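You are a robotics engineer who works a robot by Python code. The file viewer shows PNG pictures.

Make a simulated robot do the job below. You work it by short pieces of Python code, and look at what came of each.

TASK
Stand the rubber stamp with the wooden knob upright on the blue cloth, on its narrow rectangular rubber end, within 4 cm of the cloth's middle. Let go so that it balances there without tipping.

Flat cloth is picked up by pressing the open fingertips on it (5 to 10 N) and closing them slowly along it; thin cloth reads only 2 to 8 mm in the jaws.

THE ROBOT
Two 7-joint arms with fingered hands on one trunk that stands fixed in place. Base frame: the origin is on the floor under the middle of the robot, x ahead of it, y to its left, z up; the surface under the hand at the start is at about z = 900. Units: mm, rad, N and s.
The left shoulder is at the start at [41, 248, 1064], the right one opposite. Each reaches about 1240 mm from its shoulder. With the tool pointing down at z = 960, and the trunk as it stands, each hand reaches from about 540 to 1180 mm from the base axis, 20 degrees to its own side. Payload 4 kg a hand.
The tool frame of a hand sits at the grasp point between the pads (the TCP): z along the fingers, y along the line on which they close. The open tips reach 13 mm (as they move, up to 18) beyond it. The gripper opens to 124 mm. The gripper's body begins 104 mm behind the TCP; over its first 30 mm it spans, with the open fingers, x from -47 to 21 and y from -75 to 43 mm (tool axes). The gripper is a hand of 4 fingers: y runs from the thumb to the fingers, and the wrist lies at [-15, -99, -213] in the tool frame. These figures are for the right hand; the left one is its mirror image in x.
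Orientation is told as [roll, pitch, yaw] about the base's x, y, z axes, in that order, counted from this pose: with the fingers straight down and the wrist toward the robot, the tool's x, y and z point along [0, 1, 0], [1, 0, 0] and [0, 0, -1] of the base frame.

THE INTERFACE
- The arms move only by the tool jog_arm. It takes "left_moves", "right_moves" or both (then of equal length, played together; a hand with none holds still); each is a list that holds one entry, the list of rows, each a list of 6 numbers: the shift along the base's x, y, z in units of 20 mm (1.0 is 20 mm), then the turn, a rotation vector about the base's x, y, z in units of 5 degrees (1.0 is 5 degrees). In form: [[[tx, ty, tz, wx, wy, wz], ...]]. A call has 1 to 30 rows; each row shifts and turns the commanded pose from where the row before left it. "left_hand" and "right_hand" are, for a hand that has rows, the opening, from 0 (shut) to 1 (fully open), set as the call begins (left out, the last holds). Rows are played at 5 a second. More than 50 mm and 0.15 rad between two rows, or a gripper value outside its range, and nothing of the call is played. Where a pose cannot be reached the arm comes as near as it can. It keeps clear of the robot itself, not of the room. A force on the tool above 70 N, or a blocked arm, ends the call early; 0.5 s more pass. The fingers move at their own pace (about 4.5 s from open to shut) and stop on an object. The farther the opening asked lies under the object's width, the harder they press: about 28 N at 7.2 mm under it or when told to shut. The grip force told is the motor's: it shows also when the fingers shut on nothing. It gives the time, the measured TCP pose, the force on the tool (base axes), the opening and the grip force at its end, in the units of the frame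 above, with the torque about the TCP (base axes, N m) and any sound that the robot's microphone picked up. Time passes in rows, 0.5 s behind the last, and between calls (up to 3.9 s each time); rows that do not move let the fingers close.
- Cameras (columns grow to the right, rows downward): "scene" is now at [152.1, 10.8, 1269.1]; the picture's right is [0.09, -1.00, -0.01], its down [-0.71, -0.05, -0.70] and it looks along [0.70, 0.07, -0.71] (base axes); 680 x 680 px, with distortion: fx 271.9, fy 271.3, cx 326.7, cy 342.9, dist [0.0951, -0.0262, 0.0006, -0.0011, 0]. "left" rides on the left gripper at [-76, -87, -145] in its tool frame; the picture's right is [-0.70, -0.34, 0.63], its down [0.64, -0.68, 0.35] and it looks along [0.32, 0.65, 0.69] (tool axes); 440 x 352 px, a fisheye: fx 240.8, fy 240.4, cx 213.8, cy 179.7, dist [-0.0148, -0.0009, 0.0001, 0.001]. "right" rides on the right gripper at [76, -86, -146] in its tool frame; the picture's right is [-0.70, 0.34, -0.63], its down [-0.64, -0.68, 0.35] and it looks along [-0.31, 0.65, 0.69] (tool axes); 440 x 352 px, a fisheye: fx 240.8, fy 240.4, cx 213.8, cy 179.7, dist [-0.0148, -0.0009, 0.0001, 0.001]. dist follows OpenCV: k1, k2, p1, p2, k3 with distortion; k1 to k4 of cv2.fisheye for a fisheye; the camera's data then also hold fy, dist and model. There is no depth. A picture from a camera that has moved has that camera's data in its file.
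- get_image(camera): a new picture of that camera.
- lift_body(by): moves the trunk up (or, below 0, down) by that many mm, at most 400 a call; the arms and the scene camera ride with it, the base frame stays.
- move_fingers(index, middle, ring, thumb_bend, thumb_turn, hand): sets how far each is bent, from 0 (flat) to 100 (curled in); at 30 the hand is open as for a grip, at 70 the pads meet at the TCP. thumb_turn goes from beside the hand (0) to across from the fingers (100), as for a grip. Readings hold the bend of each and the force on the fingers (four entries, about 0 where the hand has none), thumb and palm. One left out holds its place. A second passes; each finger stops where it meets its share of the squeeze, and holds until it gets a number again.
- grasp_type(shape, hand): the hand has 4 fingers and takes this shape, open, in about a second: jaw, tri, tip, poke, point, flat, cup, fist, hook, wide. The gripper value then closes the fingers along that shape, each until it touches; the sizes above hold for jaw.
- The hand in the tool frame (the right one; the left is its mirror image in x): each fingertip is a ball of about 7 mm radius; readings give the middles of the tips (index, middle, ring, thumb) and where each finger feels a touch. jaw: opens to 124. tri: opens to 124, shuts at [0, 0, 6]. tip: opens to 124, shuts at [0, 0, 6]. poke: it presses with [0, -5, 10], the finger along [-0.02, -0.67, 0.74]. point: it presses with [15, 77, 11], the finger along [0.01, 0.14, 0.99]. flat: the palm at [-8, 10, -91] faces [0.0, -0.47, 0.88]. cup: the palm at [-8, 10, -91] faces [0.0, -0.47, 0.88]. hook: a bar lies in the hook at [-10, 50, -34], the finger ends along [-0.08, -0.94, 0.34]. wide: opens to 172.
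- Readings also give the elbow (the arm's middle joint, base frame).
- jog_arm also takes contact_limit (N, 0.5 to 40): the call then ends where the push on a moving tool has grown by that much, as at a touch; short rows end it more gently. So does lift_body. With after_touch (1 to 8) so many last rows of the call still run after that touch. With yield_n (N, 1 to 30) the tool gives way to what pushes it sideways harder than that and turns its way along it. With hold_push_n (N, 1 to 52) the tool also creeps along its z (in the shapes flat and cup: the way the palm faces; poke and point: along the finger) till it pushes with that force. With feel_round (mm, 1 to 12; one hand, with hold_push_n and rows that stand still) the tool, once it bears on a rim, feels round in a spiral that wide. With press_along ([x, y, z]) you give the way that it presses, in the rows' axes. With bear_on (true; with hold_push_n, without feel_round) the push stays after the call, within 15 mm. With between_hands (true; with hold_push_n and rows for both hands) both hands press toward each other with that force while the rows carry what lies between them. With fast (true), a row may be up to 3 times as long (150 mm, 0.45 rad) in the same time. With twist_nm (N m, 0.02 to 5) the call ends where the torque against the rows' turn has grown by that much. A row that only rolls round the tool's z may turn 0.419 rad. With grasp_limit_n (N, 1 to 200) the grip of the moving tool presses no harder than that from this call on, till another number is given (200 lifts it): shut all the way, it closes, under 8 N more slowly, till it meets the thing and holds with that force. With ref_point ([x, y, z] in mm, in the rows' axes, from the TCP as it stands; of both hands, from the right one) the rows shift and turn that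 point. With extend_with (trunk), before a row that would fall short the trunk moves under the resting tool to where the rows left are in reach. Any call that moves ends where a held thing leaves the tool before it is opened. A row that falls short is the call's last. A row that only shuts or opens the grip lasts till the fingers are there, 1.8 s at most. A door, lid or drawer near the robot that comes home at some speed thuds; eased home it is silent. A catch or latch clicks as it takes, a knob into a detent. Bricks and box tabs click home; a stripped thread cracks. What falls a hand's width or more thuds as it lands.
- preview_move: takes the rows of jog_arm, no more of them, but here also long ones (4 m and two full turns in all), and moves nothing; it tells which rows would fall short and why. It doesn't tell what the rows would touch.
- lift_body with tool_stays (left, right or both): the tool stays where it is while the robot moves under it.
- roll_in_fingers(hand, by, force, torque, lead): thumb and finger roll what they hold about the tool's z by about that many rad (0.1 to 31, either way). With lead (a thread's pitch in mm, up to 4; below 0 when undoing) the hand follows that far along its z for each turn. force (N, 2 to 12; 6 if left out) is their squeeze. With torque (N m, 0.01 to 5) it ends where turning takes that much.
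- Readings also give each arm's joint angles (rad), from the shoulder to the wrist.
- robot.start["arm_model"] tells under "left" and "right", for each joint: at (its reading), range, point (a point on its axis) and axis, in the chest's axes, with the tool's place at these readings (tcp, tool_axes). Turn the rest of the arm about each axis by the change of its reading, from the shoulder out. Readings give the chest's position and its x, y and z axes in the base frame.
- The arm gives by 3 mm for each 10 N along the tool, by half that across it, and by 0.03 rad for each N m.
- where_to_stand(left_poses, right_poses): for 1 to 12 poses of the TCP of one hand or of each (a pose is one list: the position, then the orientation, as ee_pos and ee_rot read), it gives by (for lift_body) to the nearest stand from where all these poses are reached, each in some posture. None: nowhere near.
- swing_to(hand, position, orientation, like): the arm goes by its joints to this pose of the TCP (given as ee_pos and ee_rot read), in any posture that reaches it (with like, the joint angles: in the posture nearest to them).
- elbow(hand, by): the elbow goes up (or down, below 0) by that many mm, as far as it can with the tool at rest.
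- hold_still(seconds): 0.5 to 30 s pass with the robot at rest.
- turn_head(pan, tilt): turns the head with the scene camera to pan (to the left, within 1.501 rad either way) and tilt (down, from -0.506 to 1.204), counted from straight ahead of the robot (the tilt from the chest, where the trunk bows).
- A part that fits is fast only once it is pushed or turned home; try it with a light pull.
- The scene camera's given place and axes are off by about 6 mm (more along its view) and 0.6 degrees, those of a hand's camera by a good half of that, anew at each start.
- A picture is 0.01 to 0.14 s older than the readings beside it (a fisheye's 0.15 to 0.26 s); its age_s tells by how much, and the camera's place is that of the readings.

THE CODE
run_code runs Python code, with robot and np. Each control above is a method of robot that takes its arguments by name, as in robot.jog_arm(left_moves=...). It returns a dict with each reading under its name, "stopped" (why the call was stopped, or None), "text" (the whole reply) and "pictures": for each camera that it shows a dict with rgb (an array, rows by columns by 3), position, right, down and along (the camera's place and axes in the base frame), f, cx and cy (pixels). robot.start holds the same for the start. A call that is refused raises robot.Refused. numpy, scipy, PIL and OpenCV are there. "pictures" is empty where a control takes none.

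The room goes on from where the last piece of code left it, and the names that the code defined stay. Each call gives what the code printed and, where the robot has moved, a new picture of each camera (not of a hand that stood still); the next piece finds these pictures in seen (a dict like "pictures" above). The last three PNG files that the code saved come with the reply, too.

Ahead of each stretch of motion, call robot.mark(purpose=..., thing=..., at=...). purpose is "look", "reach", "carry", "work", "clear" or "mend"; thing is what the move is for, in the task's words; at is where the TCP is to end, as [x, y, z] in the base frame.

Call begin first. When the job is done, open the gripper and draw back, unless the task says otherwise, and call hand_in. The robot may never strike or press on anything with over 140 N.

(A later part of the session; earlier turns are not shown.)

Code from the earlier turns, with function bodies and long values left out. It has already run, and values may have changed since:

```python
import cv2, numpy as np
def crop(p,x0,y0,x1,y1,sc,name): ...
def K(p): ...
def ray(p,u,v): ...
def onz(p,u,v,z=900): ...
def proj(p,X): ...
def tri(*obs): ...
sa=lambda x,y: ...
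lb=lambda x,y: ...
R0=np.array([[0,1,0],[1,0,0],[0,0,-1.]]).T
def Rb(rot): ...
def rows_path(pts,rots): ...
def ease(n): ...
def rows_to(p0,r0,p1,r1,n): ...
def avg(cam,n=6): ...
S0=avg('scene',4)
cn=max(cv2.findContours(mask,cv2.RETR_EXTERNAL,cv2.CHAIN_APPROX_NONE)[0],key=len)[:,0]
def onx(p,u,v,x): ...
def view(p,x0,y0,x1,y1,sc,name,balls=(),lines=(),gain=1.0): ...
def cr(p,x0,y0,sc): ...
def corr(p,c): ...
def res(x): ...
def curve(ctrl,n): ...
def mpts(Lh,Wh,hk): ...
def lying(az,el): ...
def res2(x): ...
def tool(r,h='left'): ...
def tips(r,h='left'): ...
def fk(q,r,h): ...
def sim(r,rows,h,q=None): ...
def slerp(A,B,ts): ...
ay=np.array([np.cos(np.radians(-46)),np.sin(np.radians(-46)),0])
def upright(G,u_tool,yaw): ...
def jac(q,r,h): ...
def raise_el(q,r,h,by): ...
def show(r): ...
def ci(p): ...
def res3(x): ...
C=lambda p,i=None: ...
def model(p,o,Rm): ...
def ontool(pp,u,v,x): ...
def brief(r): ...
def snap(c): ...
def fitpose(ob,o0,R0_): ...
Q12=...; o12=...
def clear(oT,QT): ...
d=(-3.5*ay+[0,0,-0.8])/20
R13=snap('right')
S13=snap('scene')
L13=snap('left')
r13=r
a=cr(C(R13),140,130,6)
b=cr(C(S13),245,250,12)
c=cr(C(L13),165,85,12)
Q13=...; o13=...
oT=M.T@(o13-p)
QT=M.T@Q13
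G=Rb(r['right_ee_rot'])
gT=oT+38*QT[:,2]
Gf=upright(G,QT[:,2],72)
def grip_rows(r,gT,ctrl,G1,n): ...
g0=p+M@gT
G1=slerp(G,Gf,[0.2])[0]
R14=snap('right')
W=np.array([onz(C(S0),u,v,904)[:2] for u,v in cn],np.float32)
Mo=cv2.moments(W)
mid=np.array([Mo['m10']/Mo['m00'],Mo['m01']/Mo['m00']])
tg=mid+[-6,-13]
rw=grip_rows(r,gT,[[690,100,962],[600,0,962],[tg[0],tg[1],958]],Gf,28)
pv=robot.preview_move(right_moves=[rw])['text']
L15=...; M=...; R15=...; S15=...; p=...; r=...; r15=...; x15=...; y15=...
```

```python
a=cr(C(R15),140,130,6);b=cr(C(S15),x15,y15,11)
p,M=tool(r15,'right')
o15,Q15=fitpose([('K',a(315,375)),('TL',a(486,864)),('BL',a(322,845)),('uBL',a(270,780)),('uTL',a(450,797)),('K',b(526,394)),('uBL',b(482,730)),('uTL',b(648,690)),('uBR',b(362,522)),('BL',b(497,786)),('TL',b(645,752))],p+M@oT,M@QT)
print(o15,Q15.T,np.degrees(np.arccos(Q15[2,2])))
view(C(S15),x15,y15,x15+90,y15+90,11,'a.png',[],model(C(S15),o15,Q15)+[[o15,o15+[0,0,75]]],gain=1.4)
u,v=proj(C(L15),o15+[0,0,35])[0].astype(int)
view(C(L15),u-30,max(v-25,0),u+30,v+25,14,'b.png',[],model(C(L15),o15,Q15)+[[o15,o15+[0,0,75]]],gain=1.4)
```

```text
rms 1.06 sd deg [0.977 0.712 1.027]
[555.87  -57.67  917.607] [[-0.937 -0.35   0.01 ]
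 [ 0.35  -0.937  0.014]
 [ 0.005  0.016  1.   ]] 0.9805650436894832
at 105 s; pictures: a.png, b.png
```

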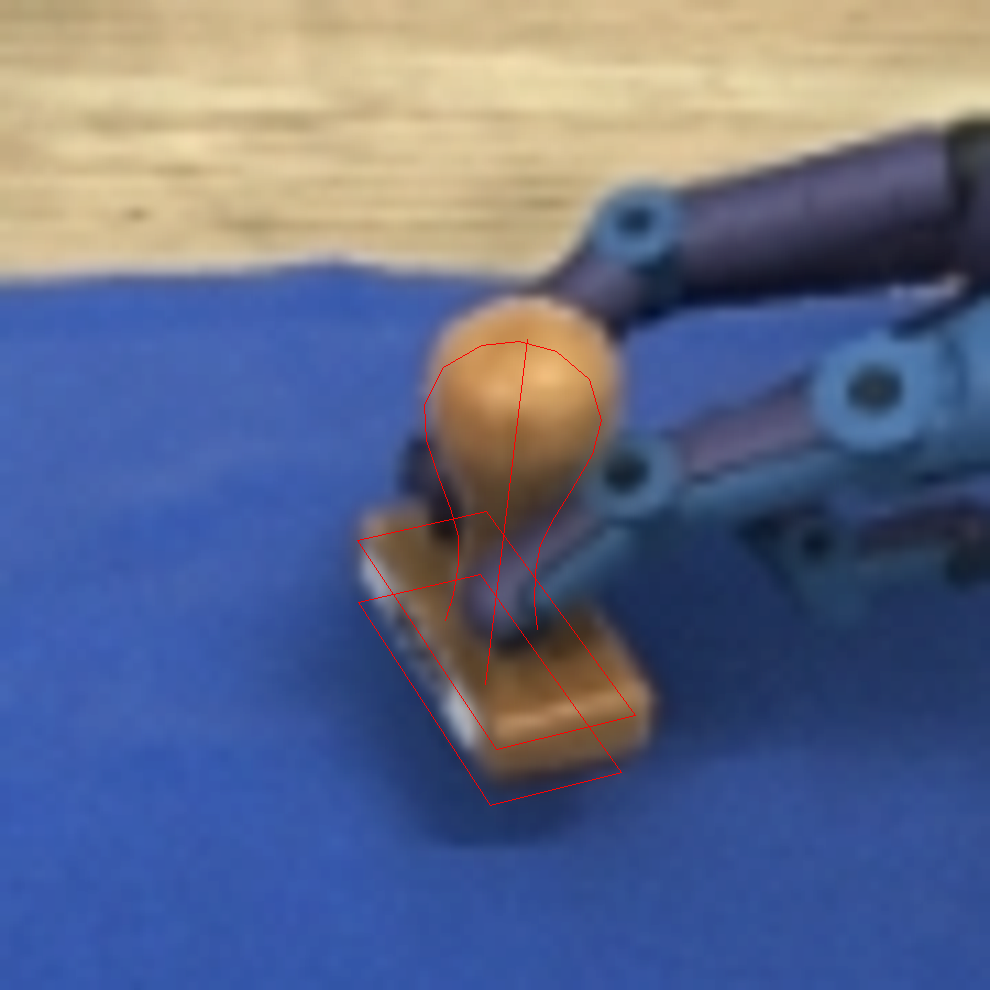

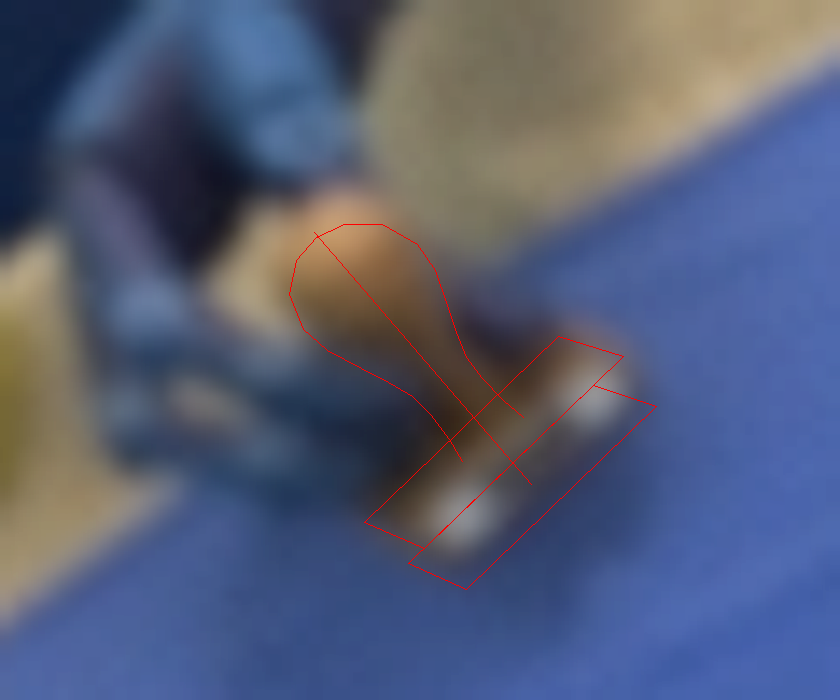

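```python
robot.mark(purpose="carry",thing="rubber stamp onto the blue cloth",at=[544,-62,934])
rows=[[0,0,-d/20,0,0,0] for d in [2,3,3,2]+[1]*12]
r=robot.jog_arm(right_moves=[rows],contact_limit=1.8);show(r)
R16=snap('right');S16=snap('scene');r16=r
view(C(R16),140,130,300,290,6,'a.png',gain=1.6)
view(C(S16),x15,y15,x15+90,y15+90,11,'b.png',gain=1.4)
```

```text
time: 108.7
right_ee_pos: [543.9, -63.7, 933.9]
right_ee_rot: [1.157, -0.151, 0.298]
right_force: [0.6, 0.0, -0.6]
right_torque: [0.01, -0.02, 0.01]
right_opening: 12.5
right_finger_force: 4.1
right_shape: fingers
right_bend: [58.0, 56.0, 95.0, 72.0, 100.0]
right_finger forces: [4.3, 0.7, 0.0, 0.1, 4.1, 0.0]
right_fingertips: [[7.0, 26.8, 6.1], [-8.5, 29.2, 4.7], [-23.9, -9.8, -67.0], [5.3, -1.8, 6.7]]
right_touch: [[9.1, 24.0, 1.8], [-11.8, 26.4, 13.4], -, [7.7, 7.5, -5.8]]
right_joint angles: [1.792, 1.162, -1.827, 2.334, -2.066, 0.075, -1.562]
right_elbow: [279.8, -712.2, 1072.3]
right joints allow a turn about the tool's z of: [6.283, -2.443]
stops so far: 1
stopped in row 13 (right hand): the force on the tool changed by as much as was asked; the commanded pose now lies on the row's line, as far along as the tool got
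at 110 s; pictures: scene, right, a.png, b.png
```

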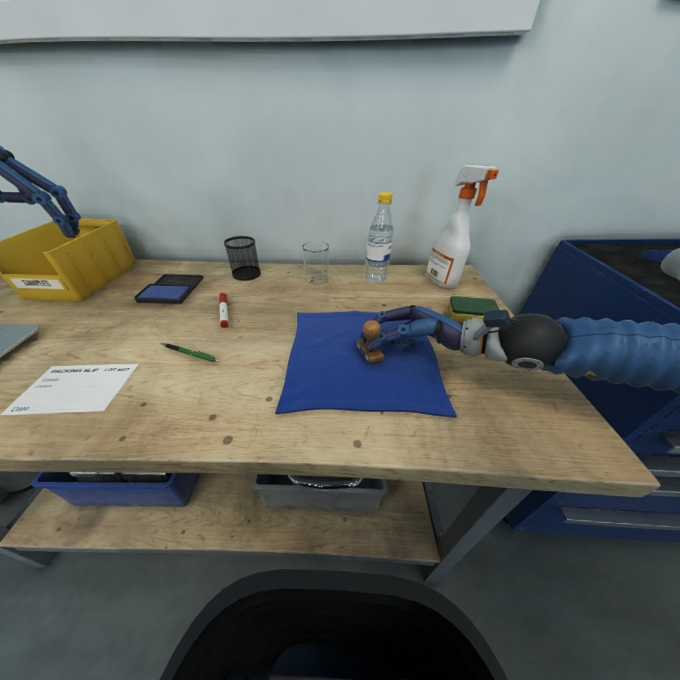

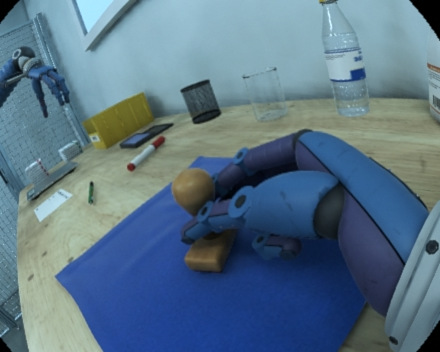

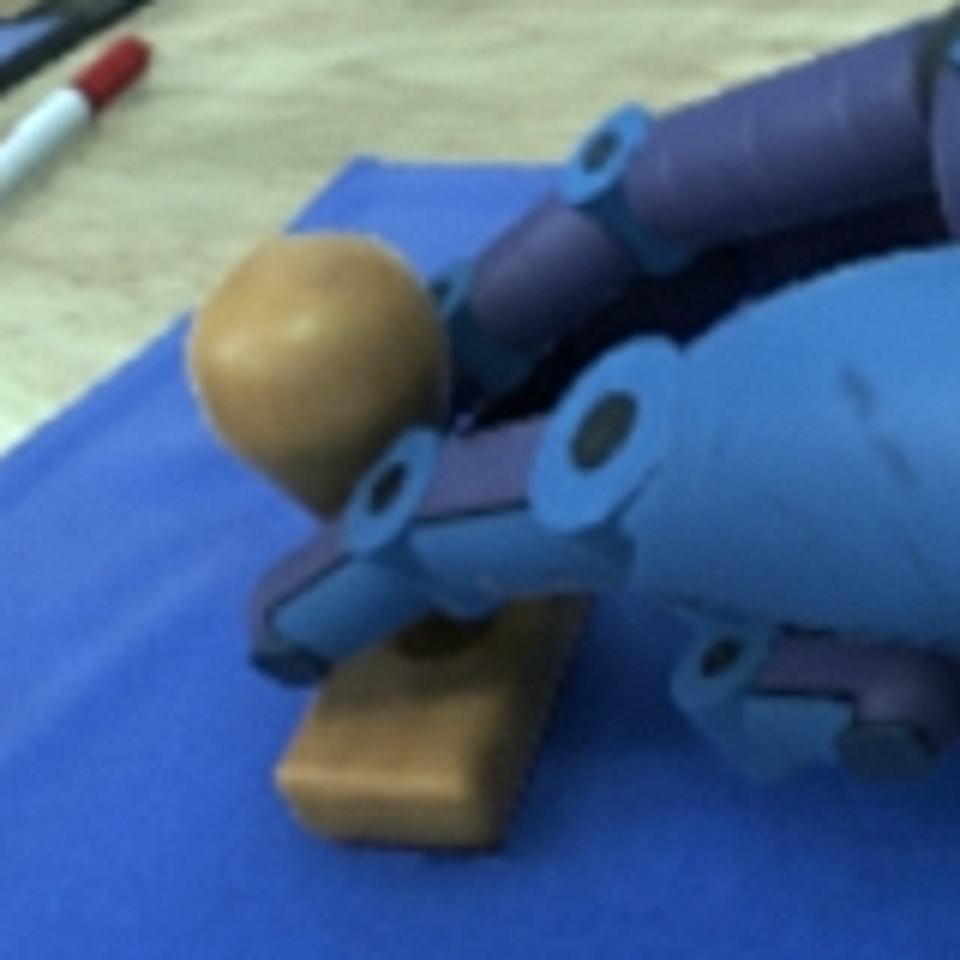

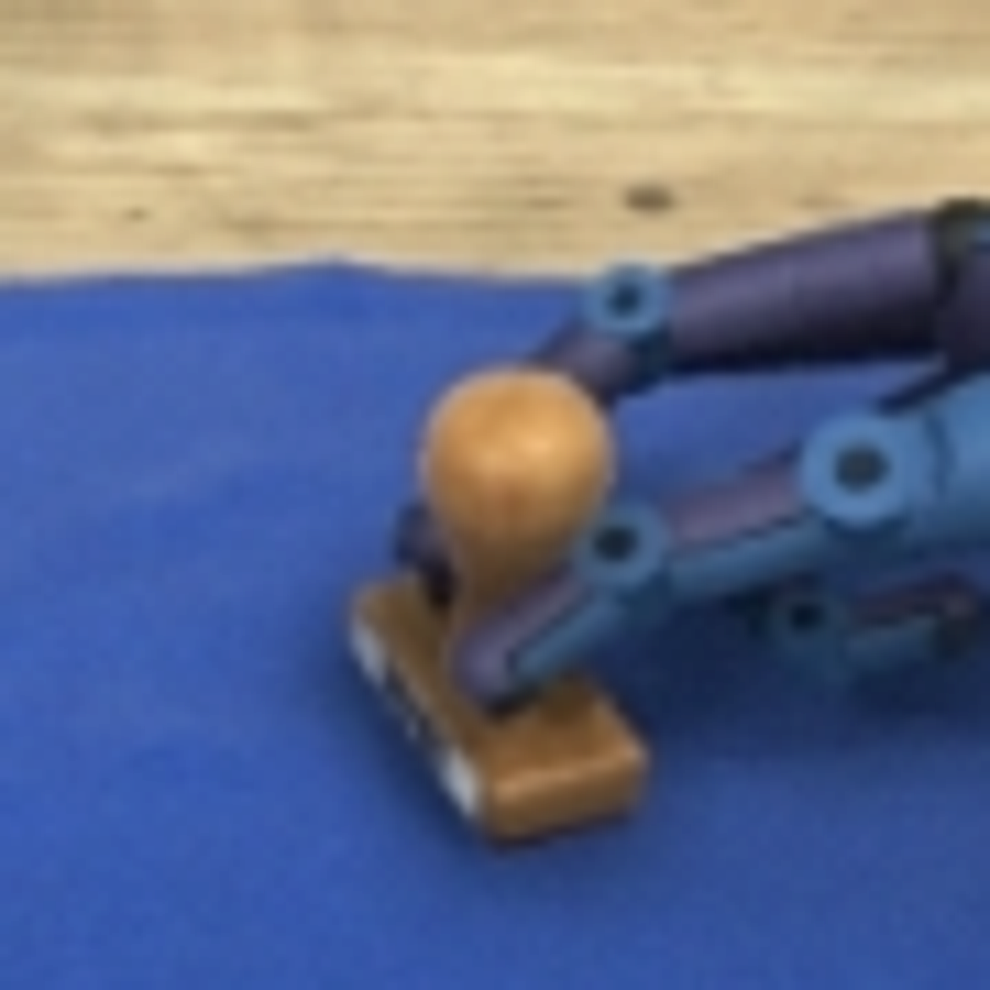

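```python
robot.mark(purpose="clear",thing="rubber stamp standing on the blue cloth",at=[570,-190,1060])
r=robot.move_fingers(index=47,middle=46,thumb_bend=64,hand='right');brief(r)
R17=snap('right');S17=snap('scene')
view(C(R17),140,130,300,290,6,'a.png',gain=1.6)
view(C(S17),x15,y15,x15+90,y15+90,11,'b.png',gain=1.4)
```

```text
112.2 None [543.9, -63.7, 934.0] [1.157, -0.151, 0.298] F [-0.11, -0.01, -0.05] 
 bend [48.0, 46.0, 95.0, 64.0, 99.0] ff [0.1, 0.1, 0.0, 0.1, 0.1, 0.1] 
 tips [[9.1, 40.6, 5.0], [-9.0, 43.4, 5.8], [-23.9, -9.8, -67.0], [3.8, -18.0, 6.9]] 
 touch None elbow [280.7, -710.3, 1074.8]
at 114 s; pictures: scene, right, a.png, b.png
```

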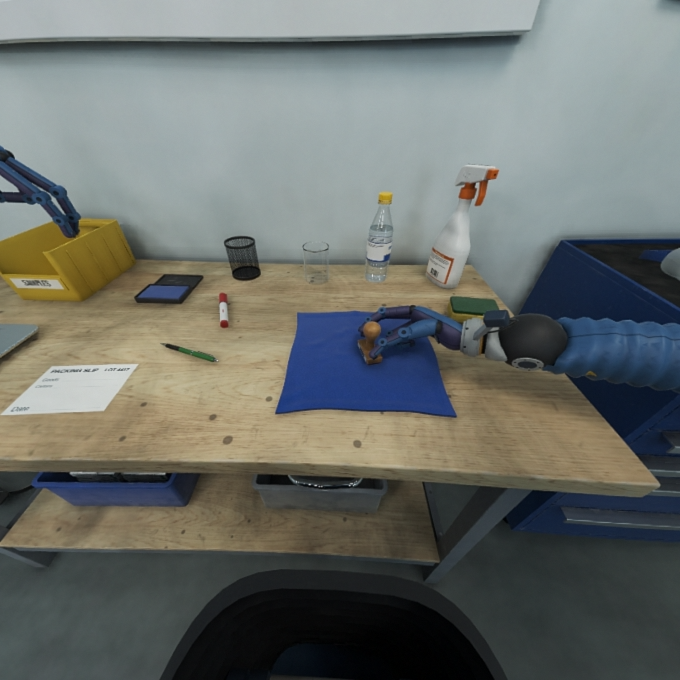

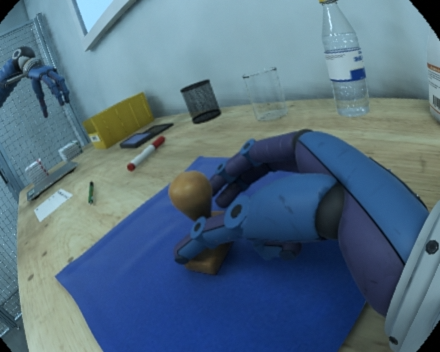

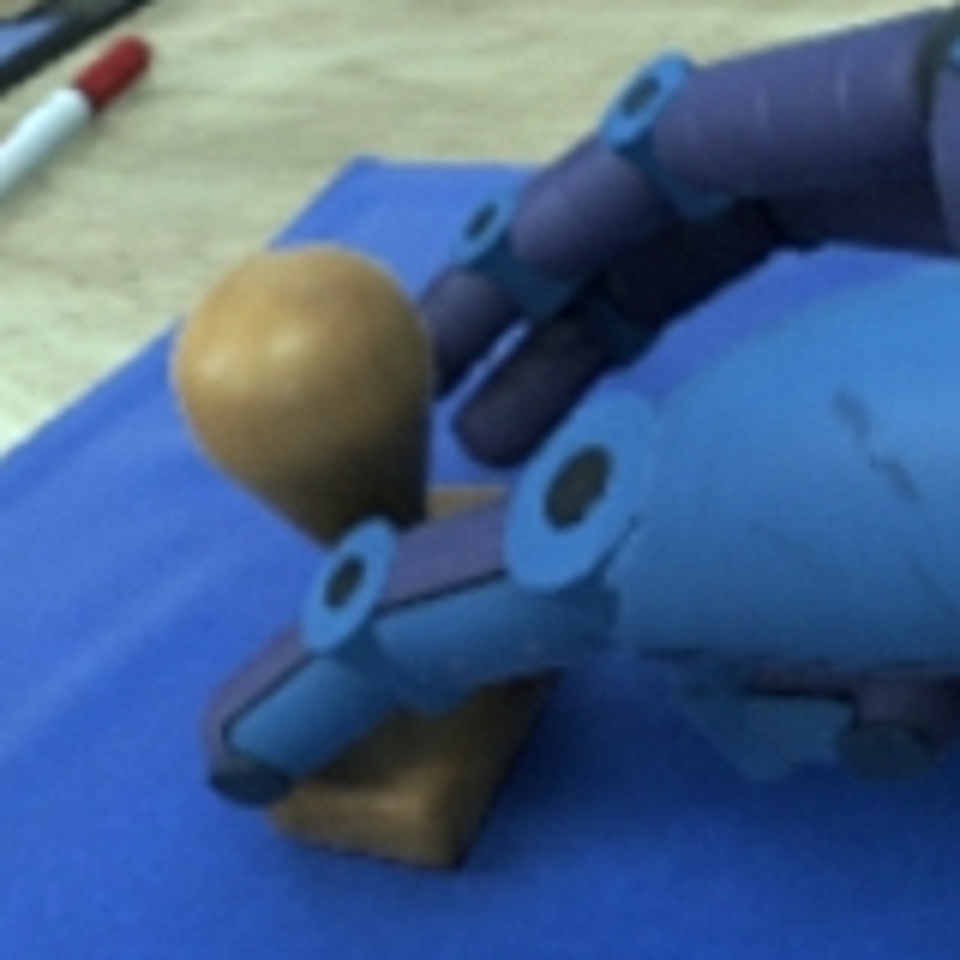

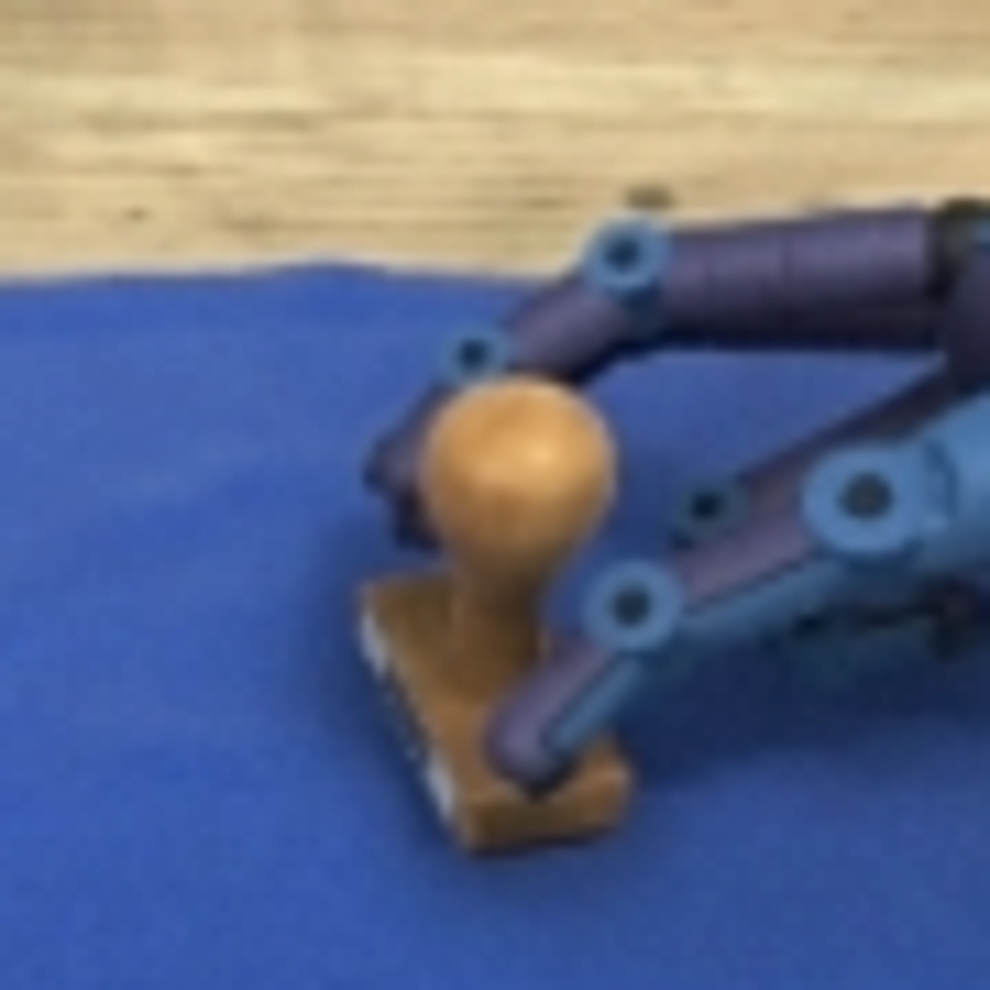

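```python
p,M=tool(r,'right');p1=p-M[:,2]*60+M[:,1]*4+[0,0,6];p2=p1+[15,-45,110]
rw1=rows_to(p,r['right_ee_rot'],p1,r['right_ee_rot'],8);rw2=rows_to(p1,r['right_ee_rot'],p2,r['right_ee_rot'],10)
pv=robot.preview_move(right_moves=[rw1+rw2])['text'];print(pv)
robot.mark(purpose="clear",thing="rubber stamp standing on the blue cloth",at=[float(v) for v in p2])
if pv.startswith('every row'):
    r=robot.jog_arm(right_moves=[rw1]);brief(r)
    if not r['stopped']:
        r=robot.jog_arm(right_moves=[rw2],right_hand=1.0);show(r)
S18=avg('scene',3);R18=snap('right')
view(C(S18),x15,y15,x15+90,y15+90,11,'a.png',gain=1.4)
```

```text
every row is in reach
right fingertips at the last pose, as now bent (base frame): [[613.0, -140.0, 1086.0], [618.0, -145.0, 1071.0], [586.0, -230.0, 1078.0], [556.0, -157.0, 1072.0]]
118.0 None [560.4, -115.2, 964.1] [1.157, -0.151, 0.298] F [-0.8, -0.8, 0.4] 
 bend [47.0, 46.0, 95.0, 64.0, 99.0] ff [0.0, 0.1, 0.0, 0.1, 0.0, 0.0] 
 tips [[8.3, 42.8, 5.4], [-9.0, 43.4, 5.8], [-23.9, -9.8, -67.0], [3.8, -18.0, 6.9]] 
 touch None elbow [255.4, -708.4, 1193.0]
time: 120.8
right_ee_pos: [575.7, -159.4, 1074.1]
right_ee_rot: [1.157, -0.151, 0.3]
right_force: [0.6, 1.0, 1.0]
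right_torque: [0.0, 0.0, 0.0]
right_opening: 124.0
right_finger_force: 0.0
right_shape: tri
right_bend: [30.0, 30.0, 95.0, 30.0, 98.0]
right_finger forces: [0.0, 0.0, 0.1, 0.1, 0.0, 0.0]
right_fingertips: [[8.9, 68.9, 4.8], [-8.4, 68.8, 5.1], [-23.9, -9.8, -67.0], [-0.4, -69.0, 1.3]]
right_joint angles: [2.719, 1.147, -2.574, 2.225, -2.845, -0.286, -0.49]
right_elbow: [191.8, -714.0, 1244.0]
right joints allow a turn about the tool's z of: [0.0, -2.618]
stops so far: 1
at 123 s; pictures: scene, right, a.png
```

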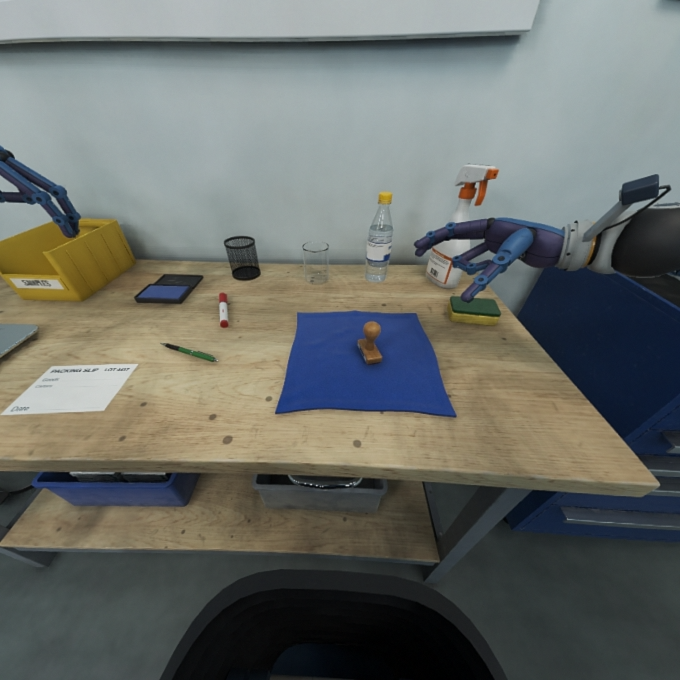

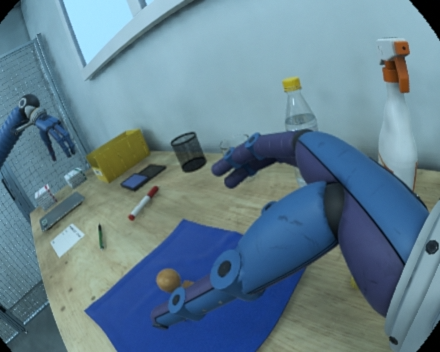

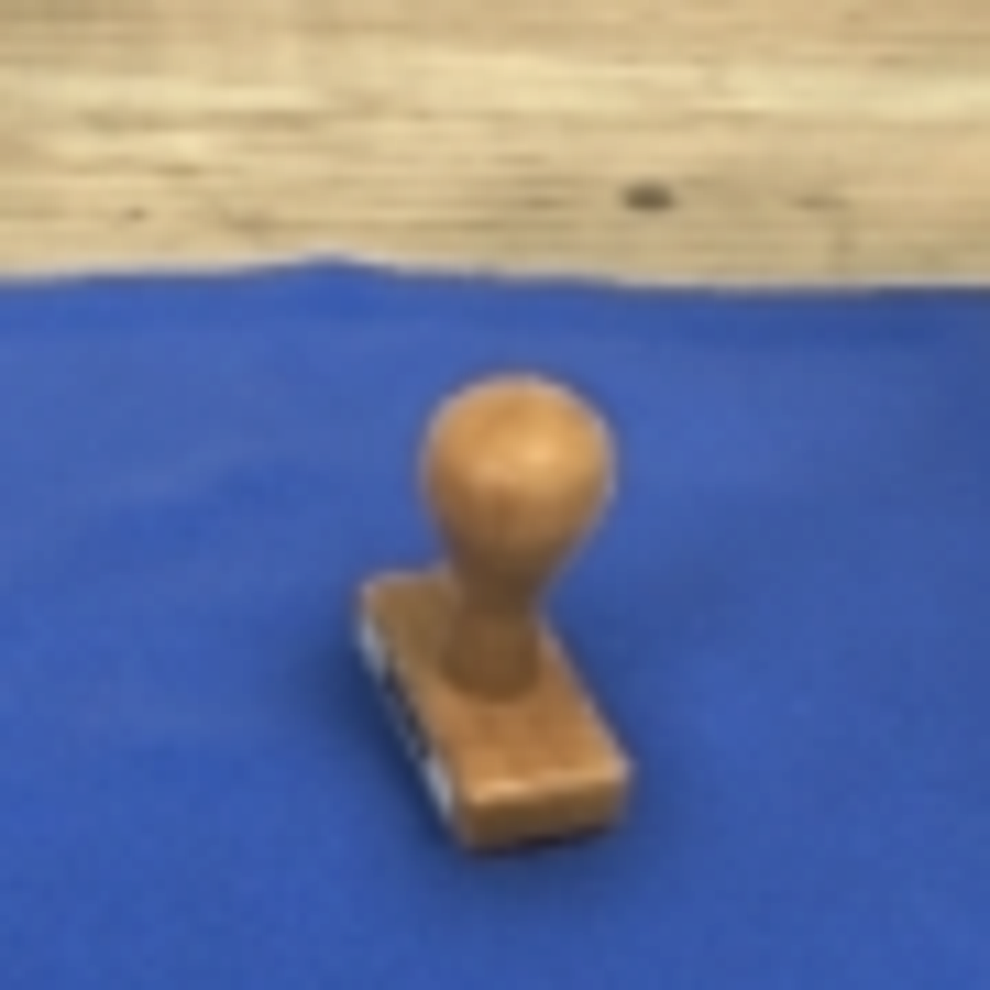

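```python
Pn=C(S18);rgb=S18['rgb'].astype(int); mask=((rgb[...,2]-rgb[...,0])>35).astype(np.uint8); mask[:305]=0;mask[425:]=0;mask[:,:268]=0;mask[:,465:]=0
c2=max(cv2.findContours(mask,cv2.RETR_EXTERNAL,cv2.CHAIN_APPROX_NONE)[0],key=len)[:,0]
Mo=cv2.moments(np.array([onz(Pn,u,v,903)[:2] for u,v in c2],np.float32));m2=np.array([Mo['m10'],Mo['m01']])/Mo['m00']
b=cr(Pn,x15,y15,11)
base=(onz(*b(362,588),917)+onz(*b(630,765),917))[:2]/2;kn=onz(*b(519,470),963)[:2]
print('cloth middle',m2,'base',base,'knob',kn,'distance',np.linalg.norm(base-m2))
```

```text
cloth middle [561.594 -42.688] base [559.049 -59.396] knob [559.176 -59.867] distance 16.900976684729702
at 123 s; pictures: none, as the robot has not moved
```

Request:
hand_in()

```text
Handed in.
```

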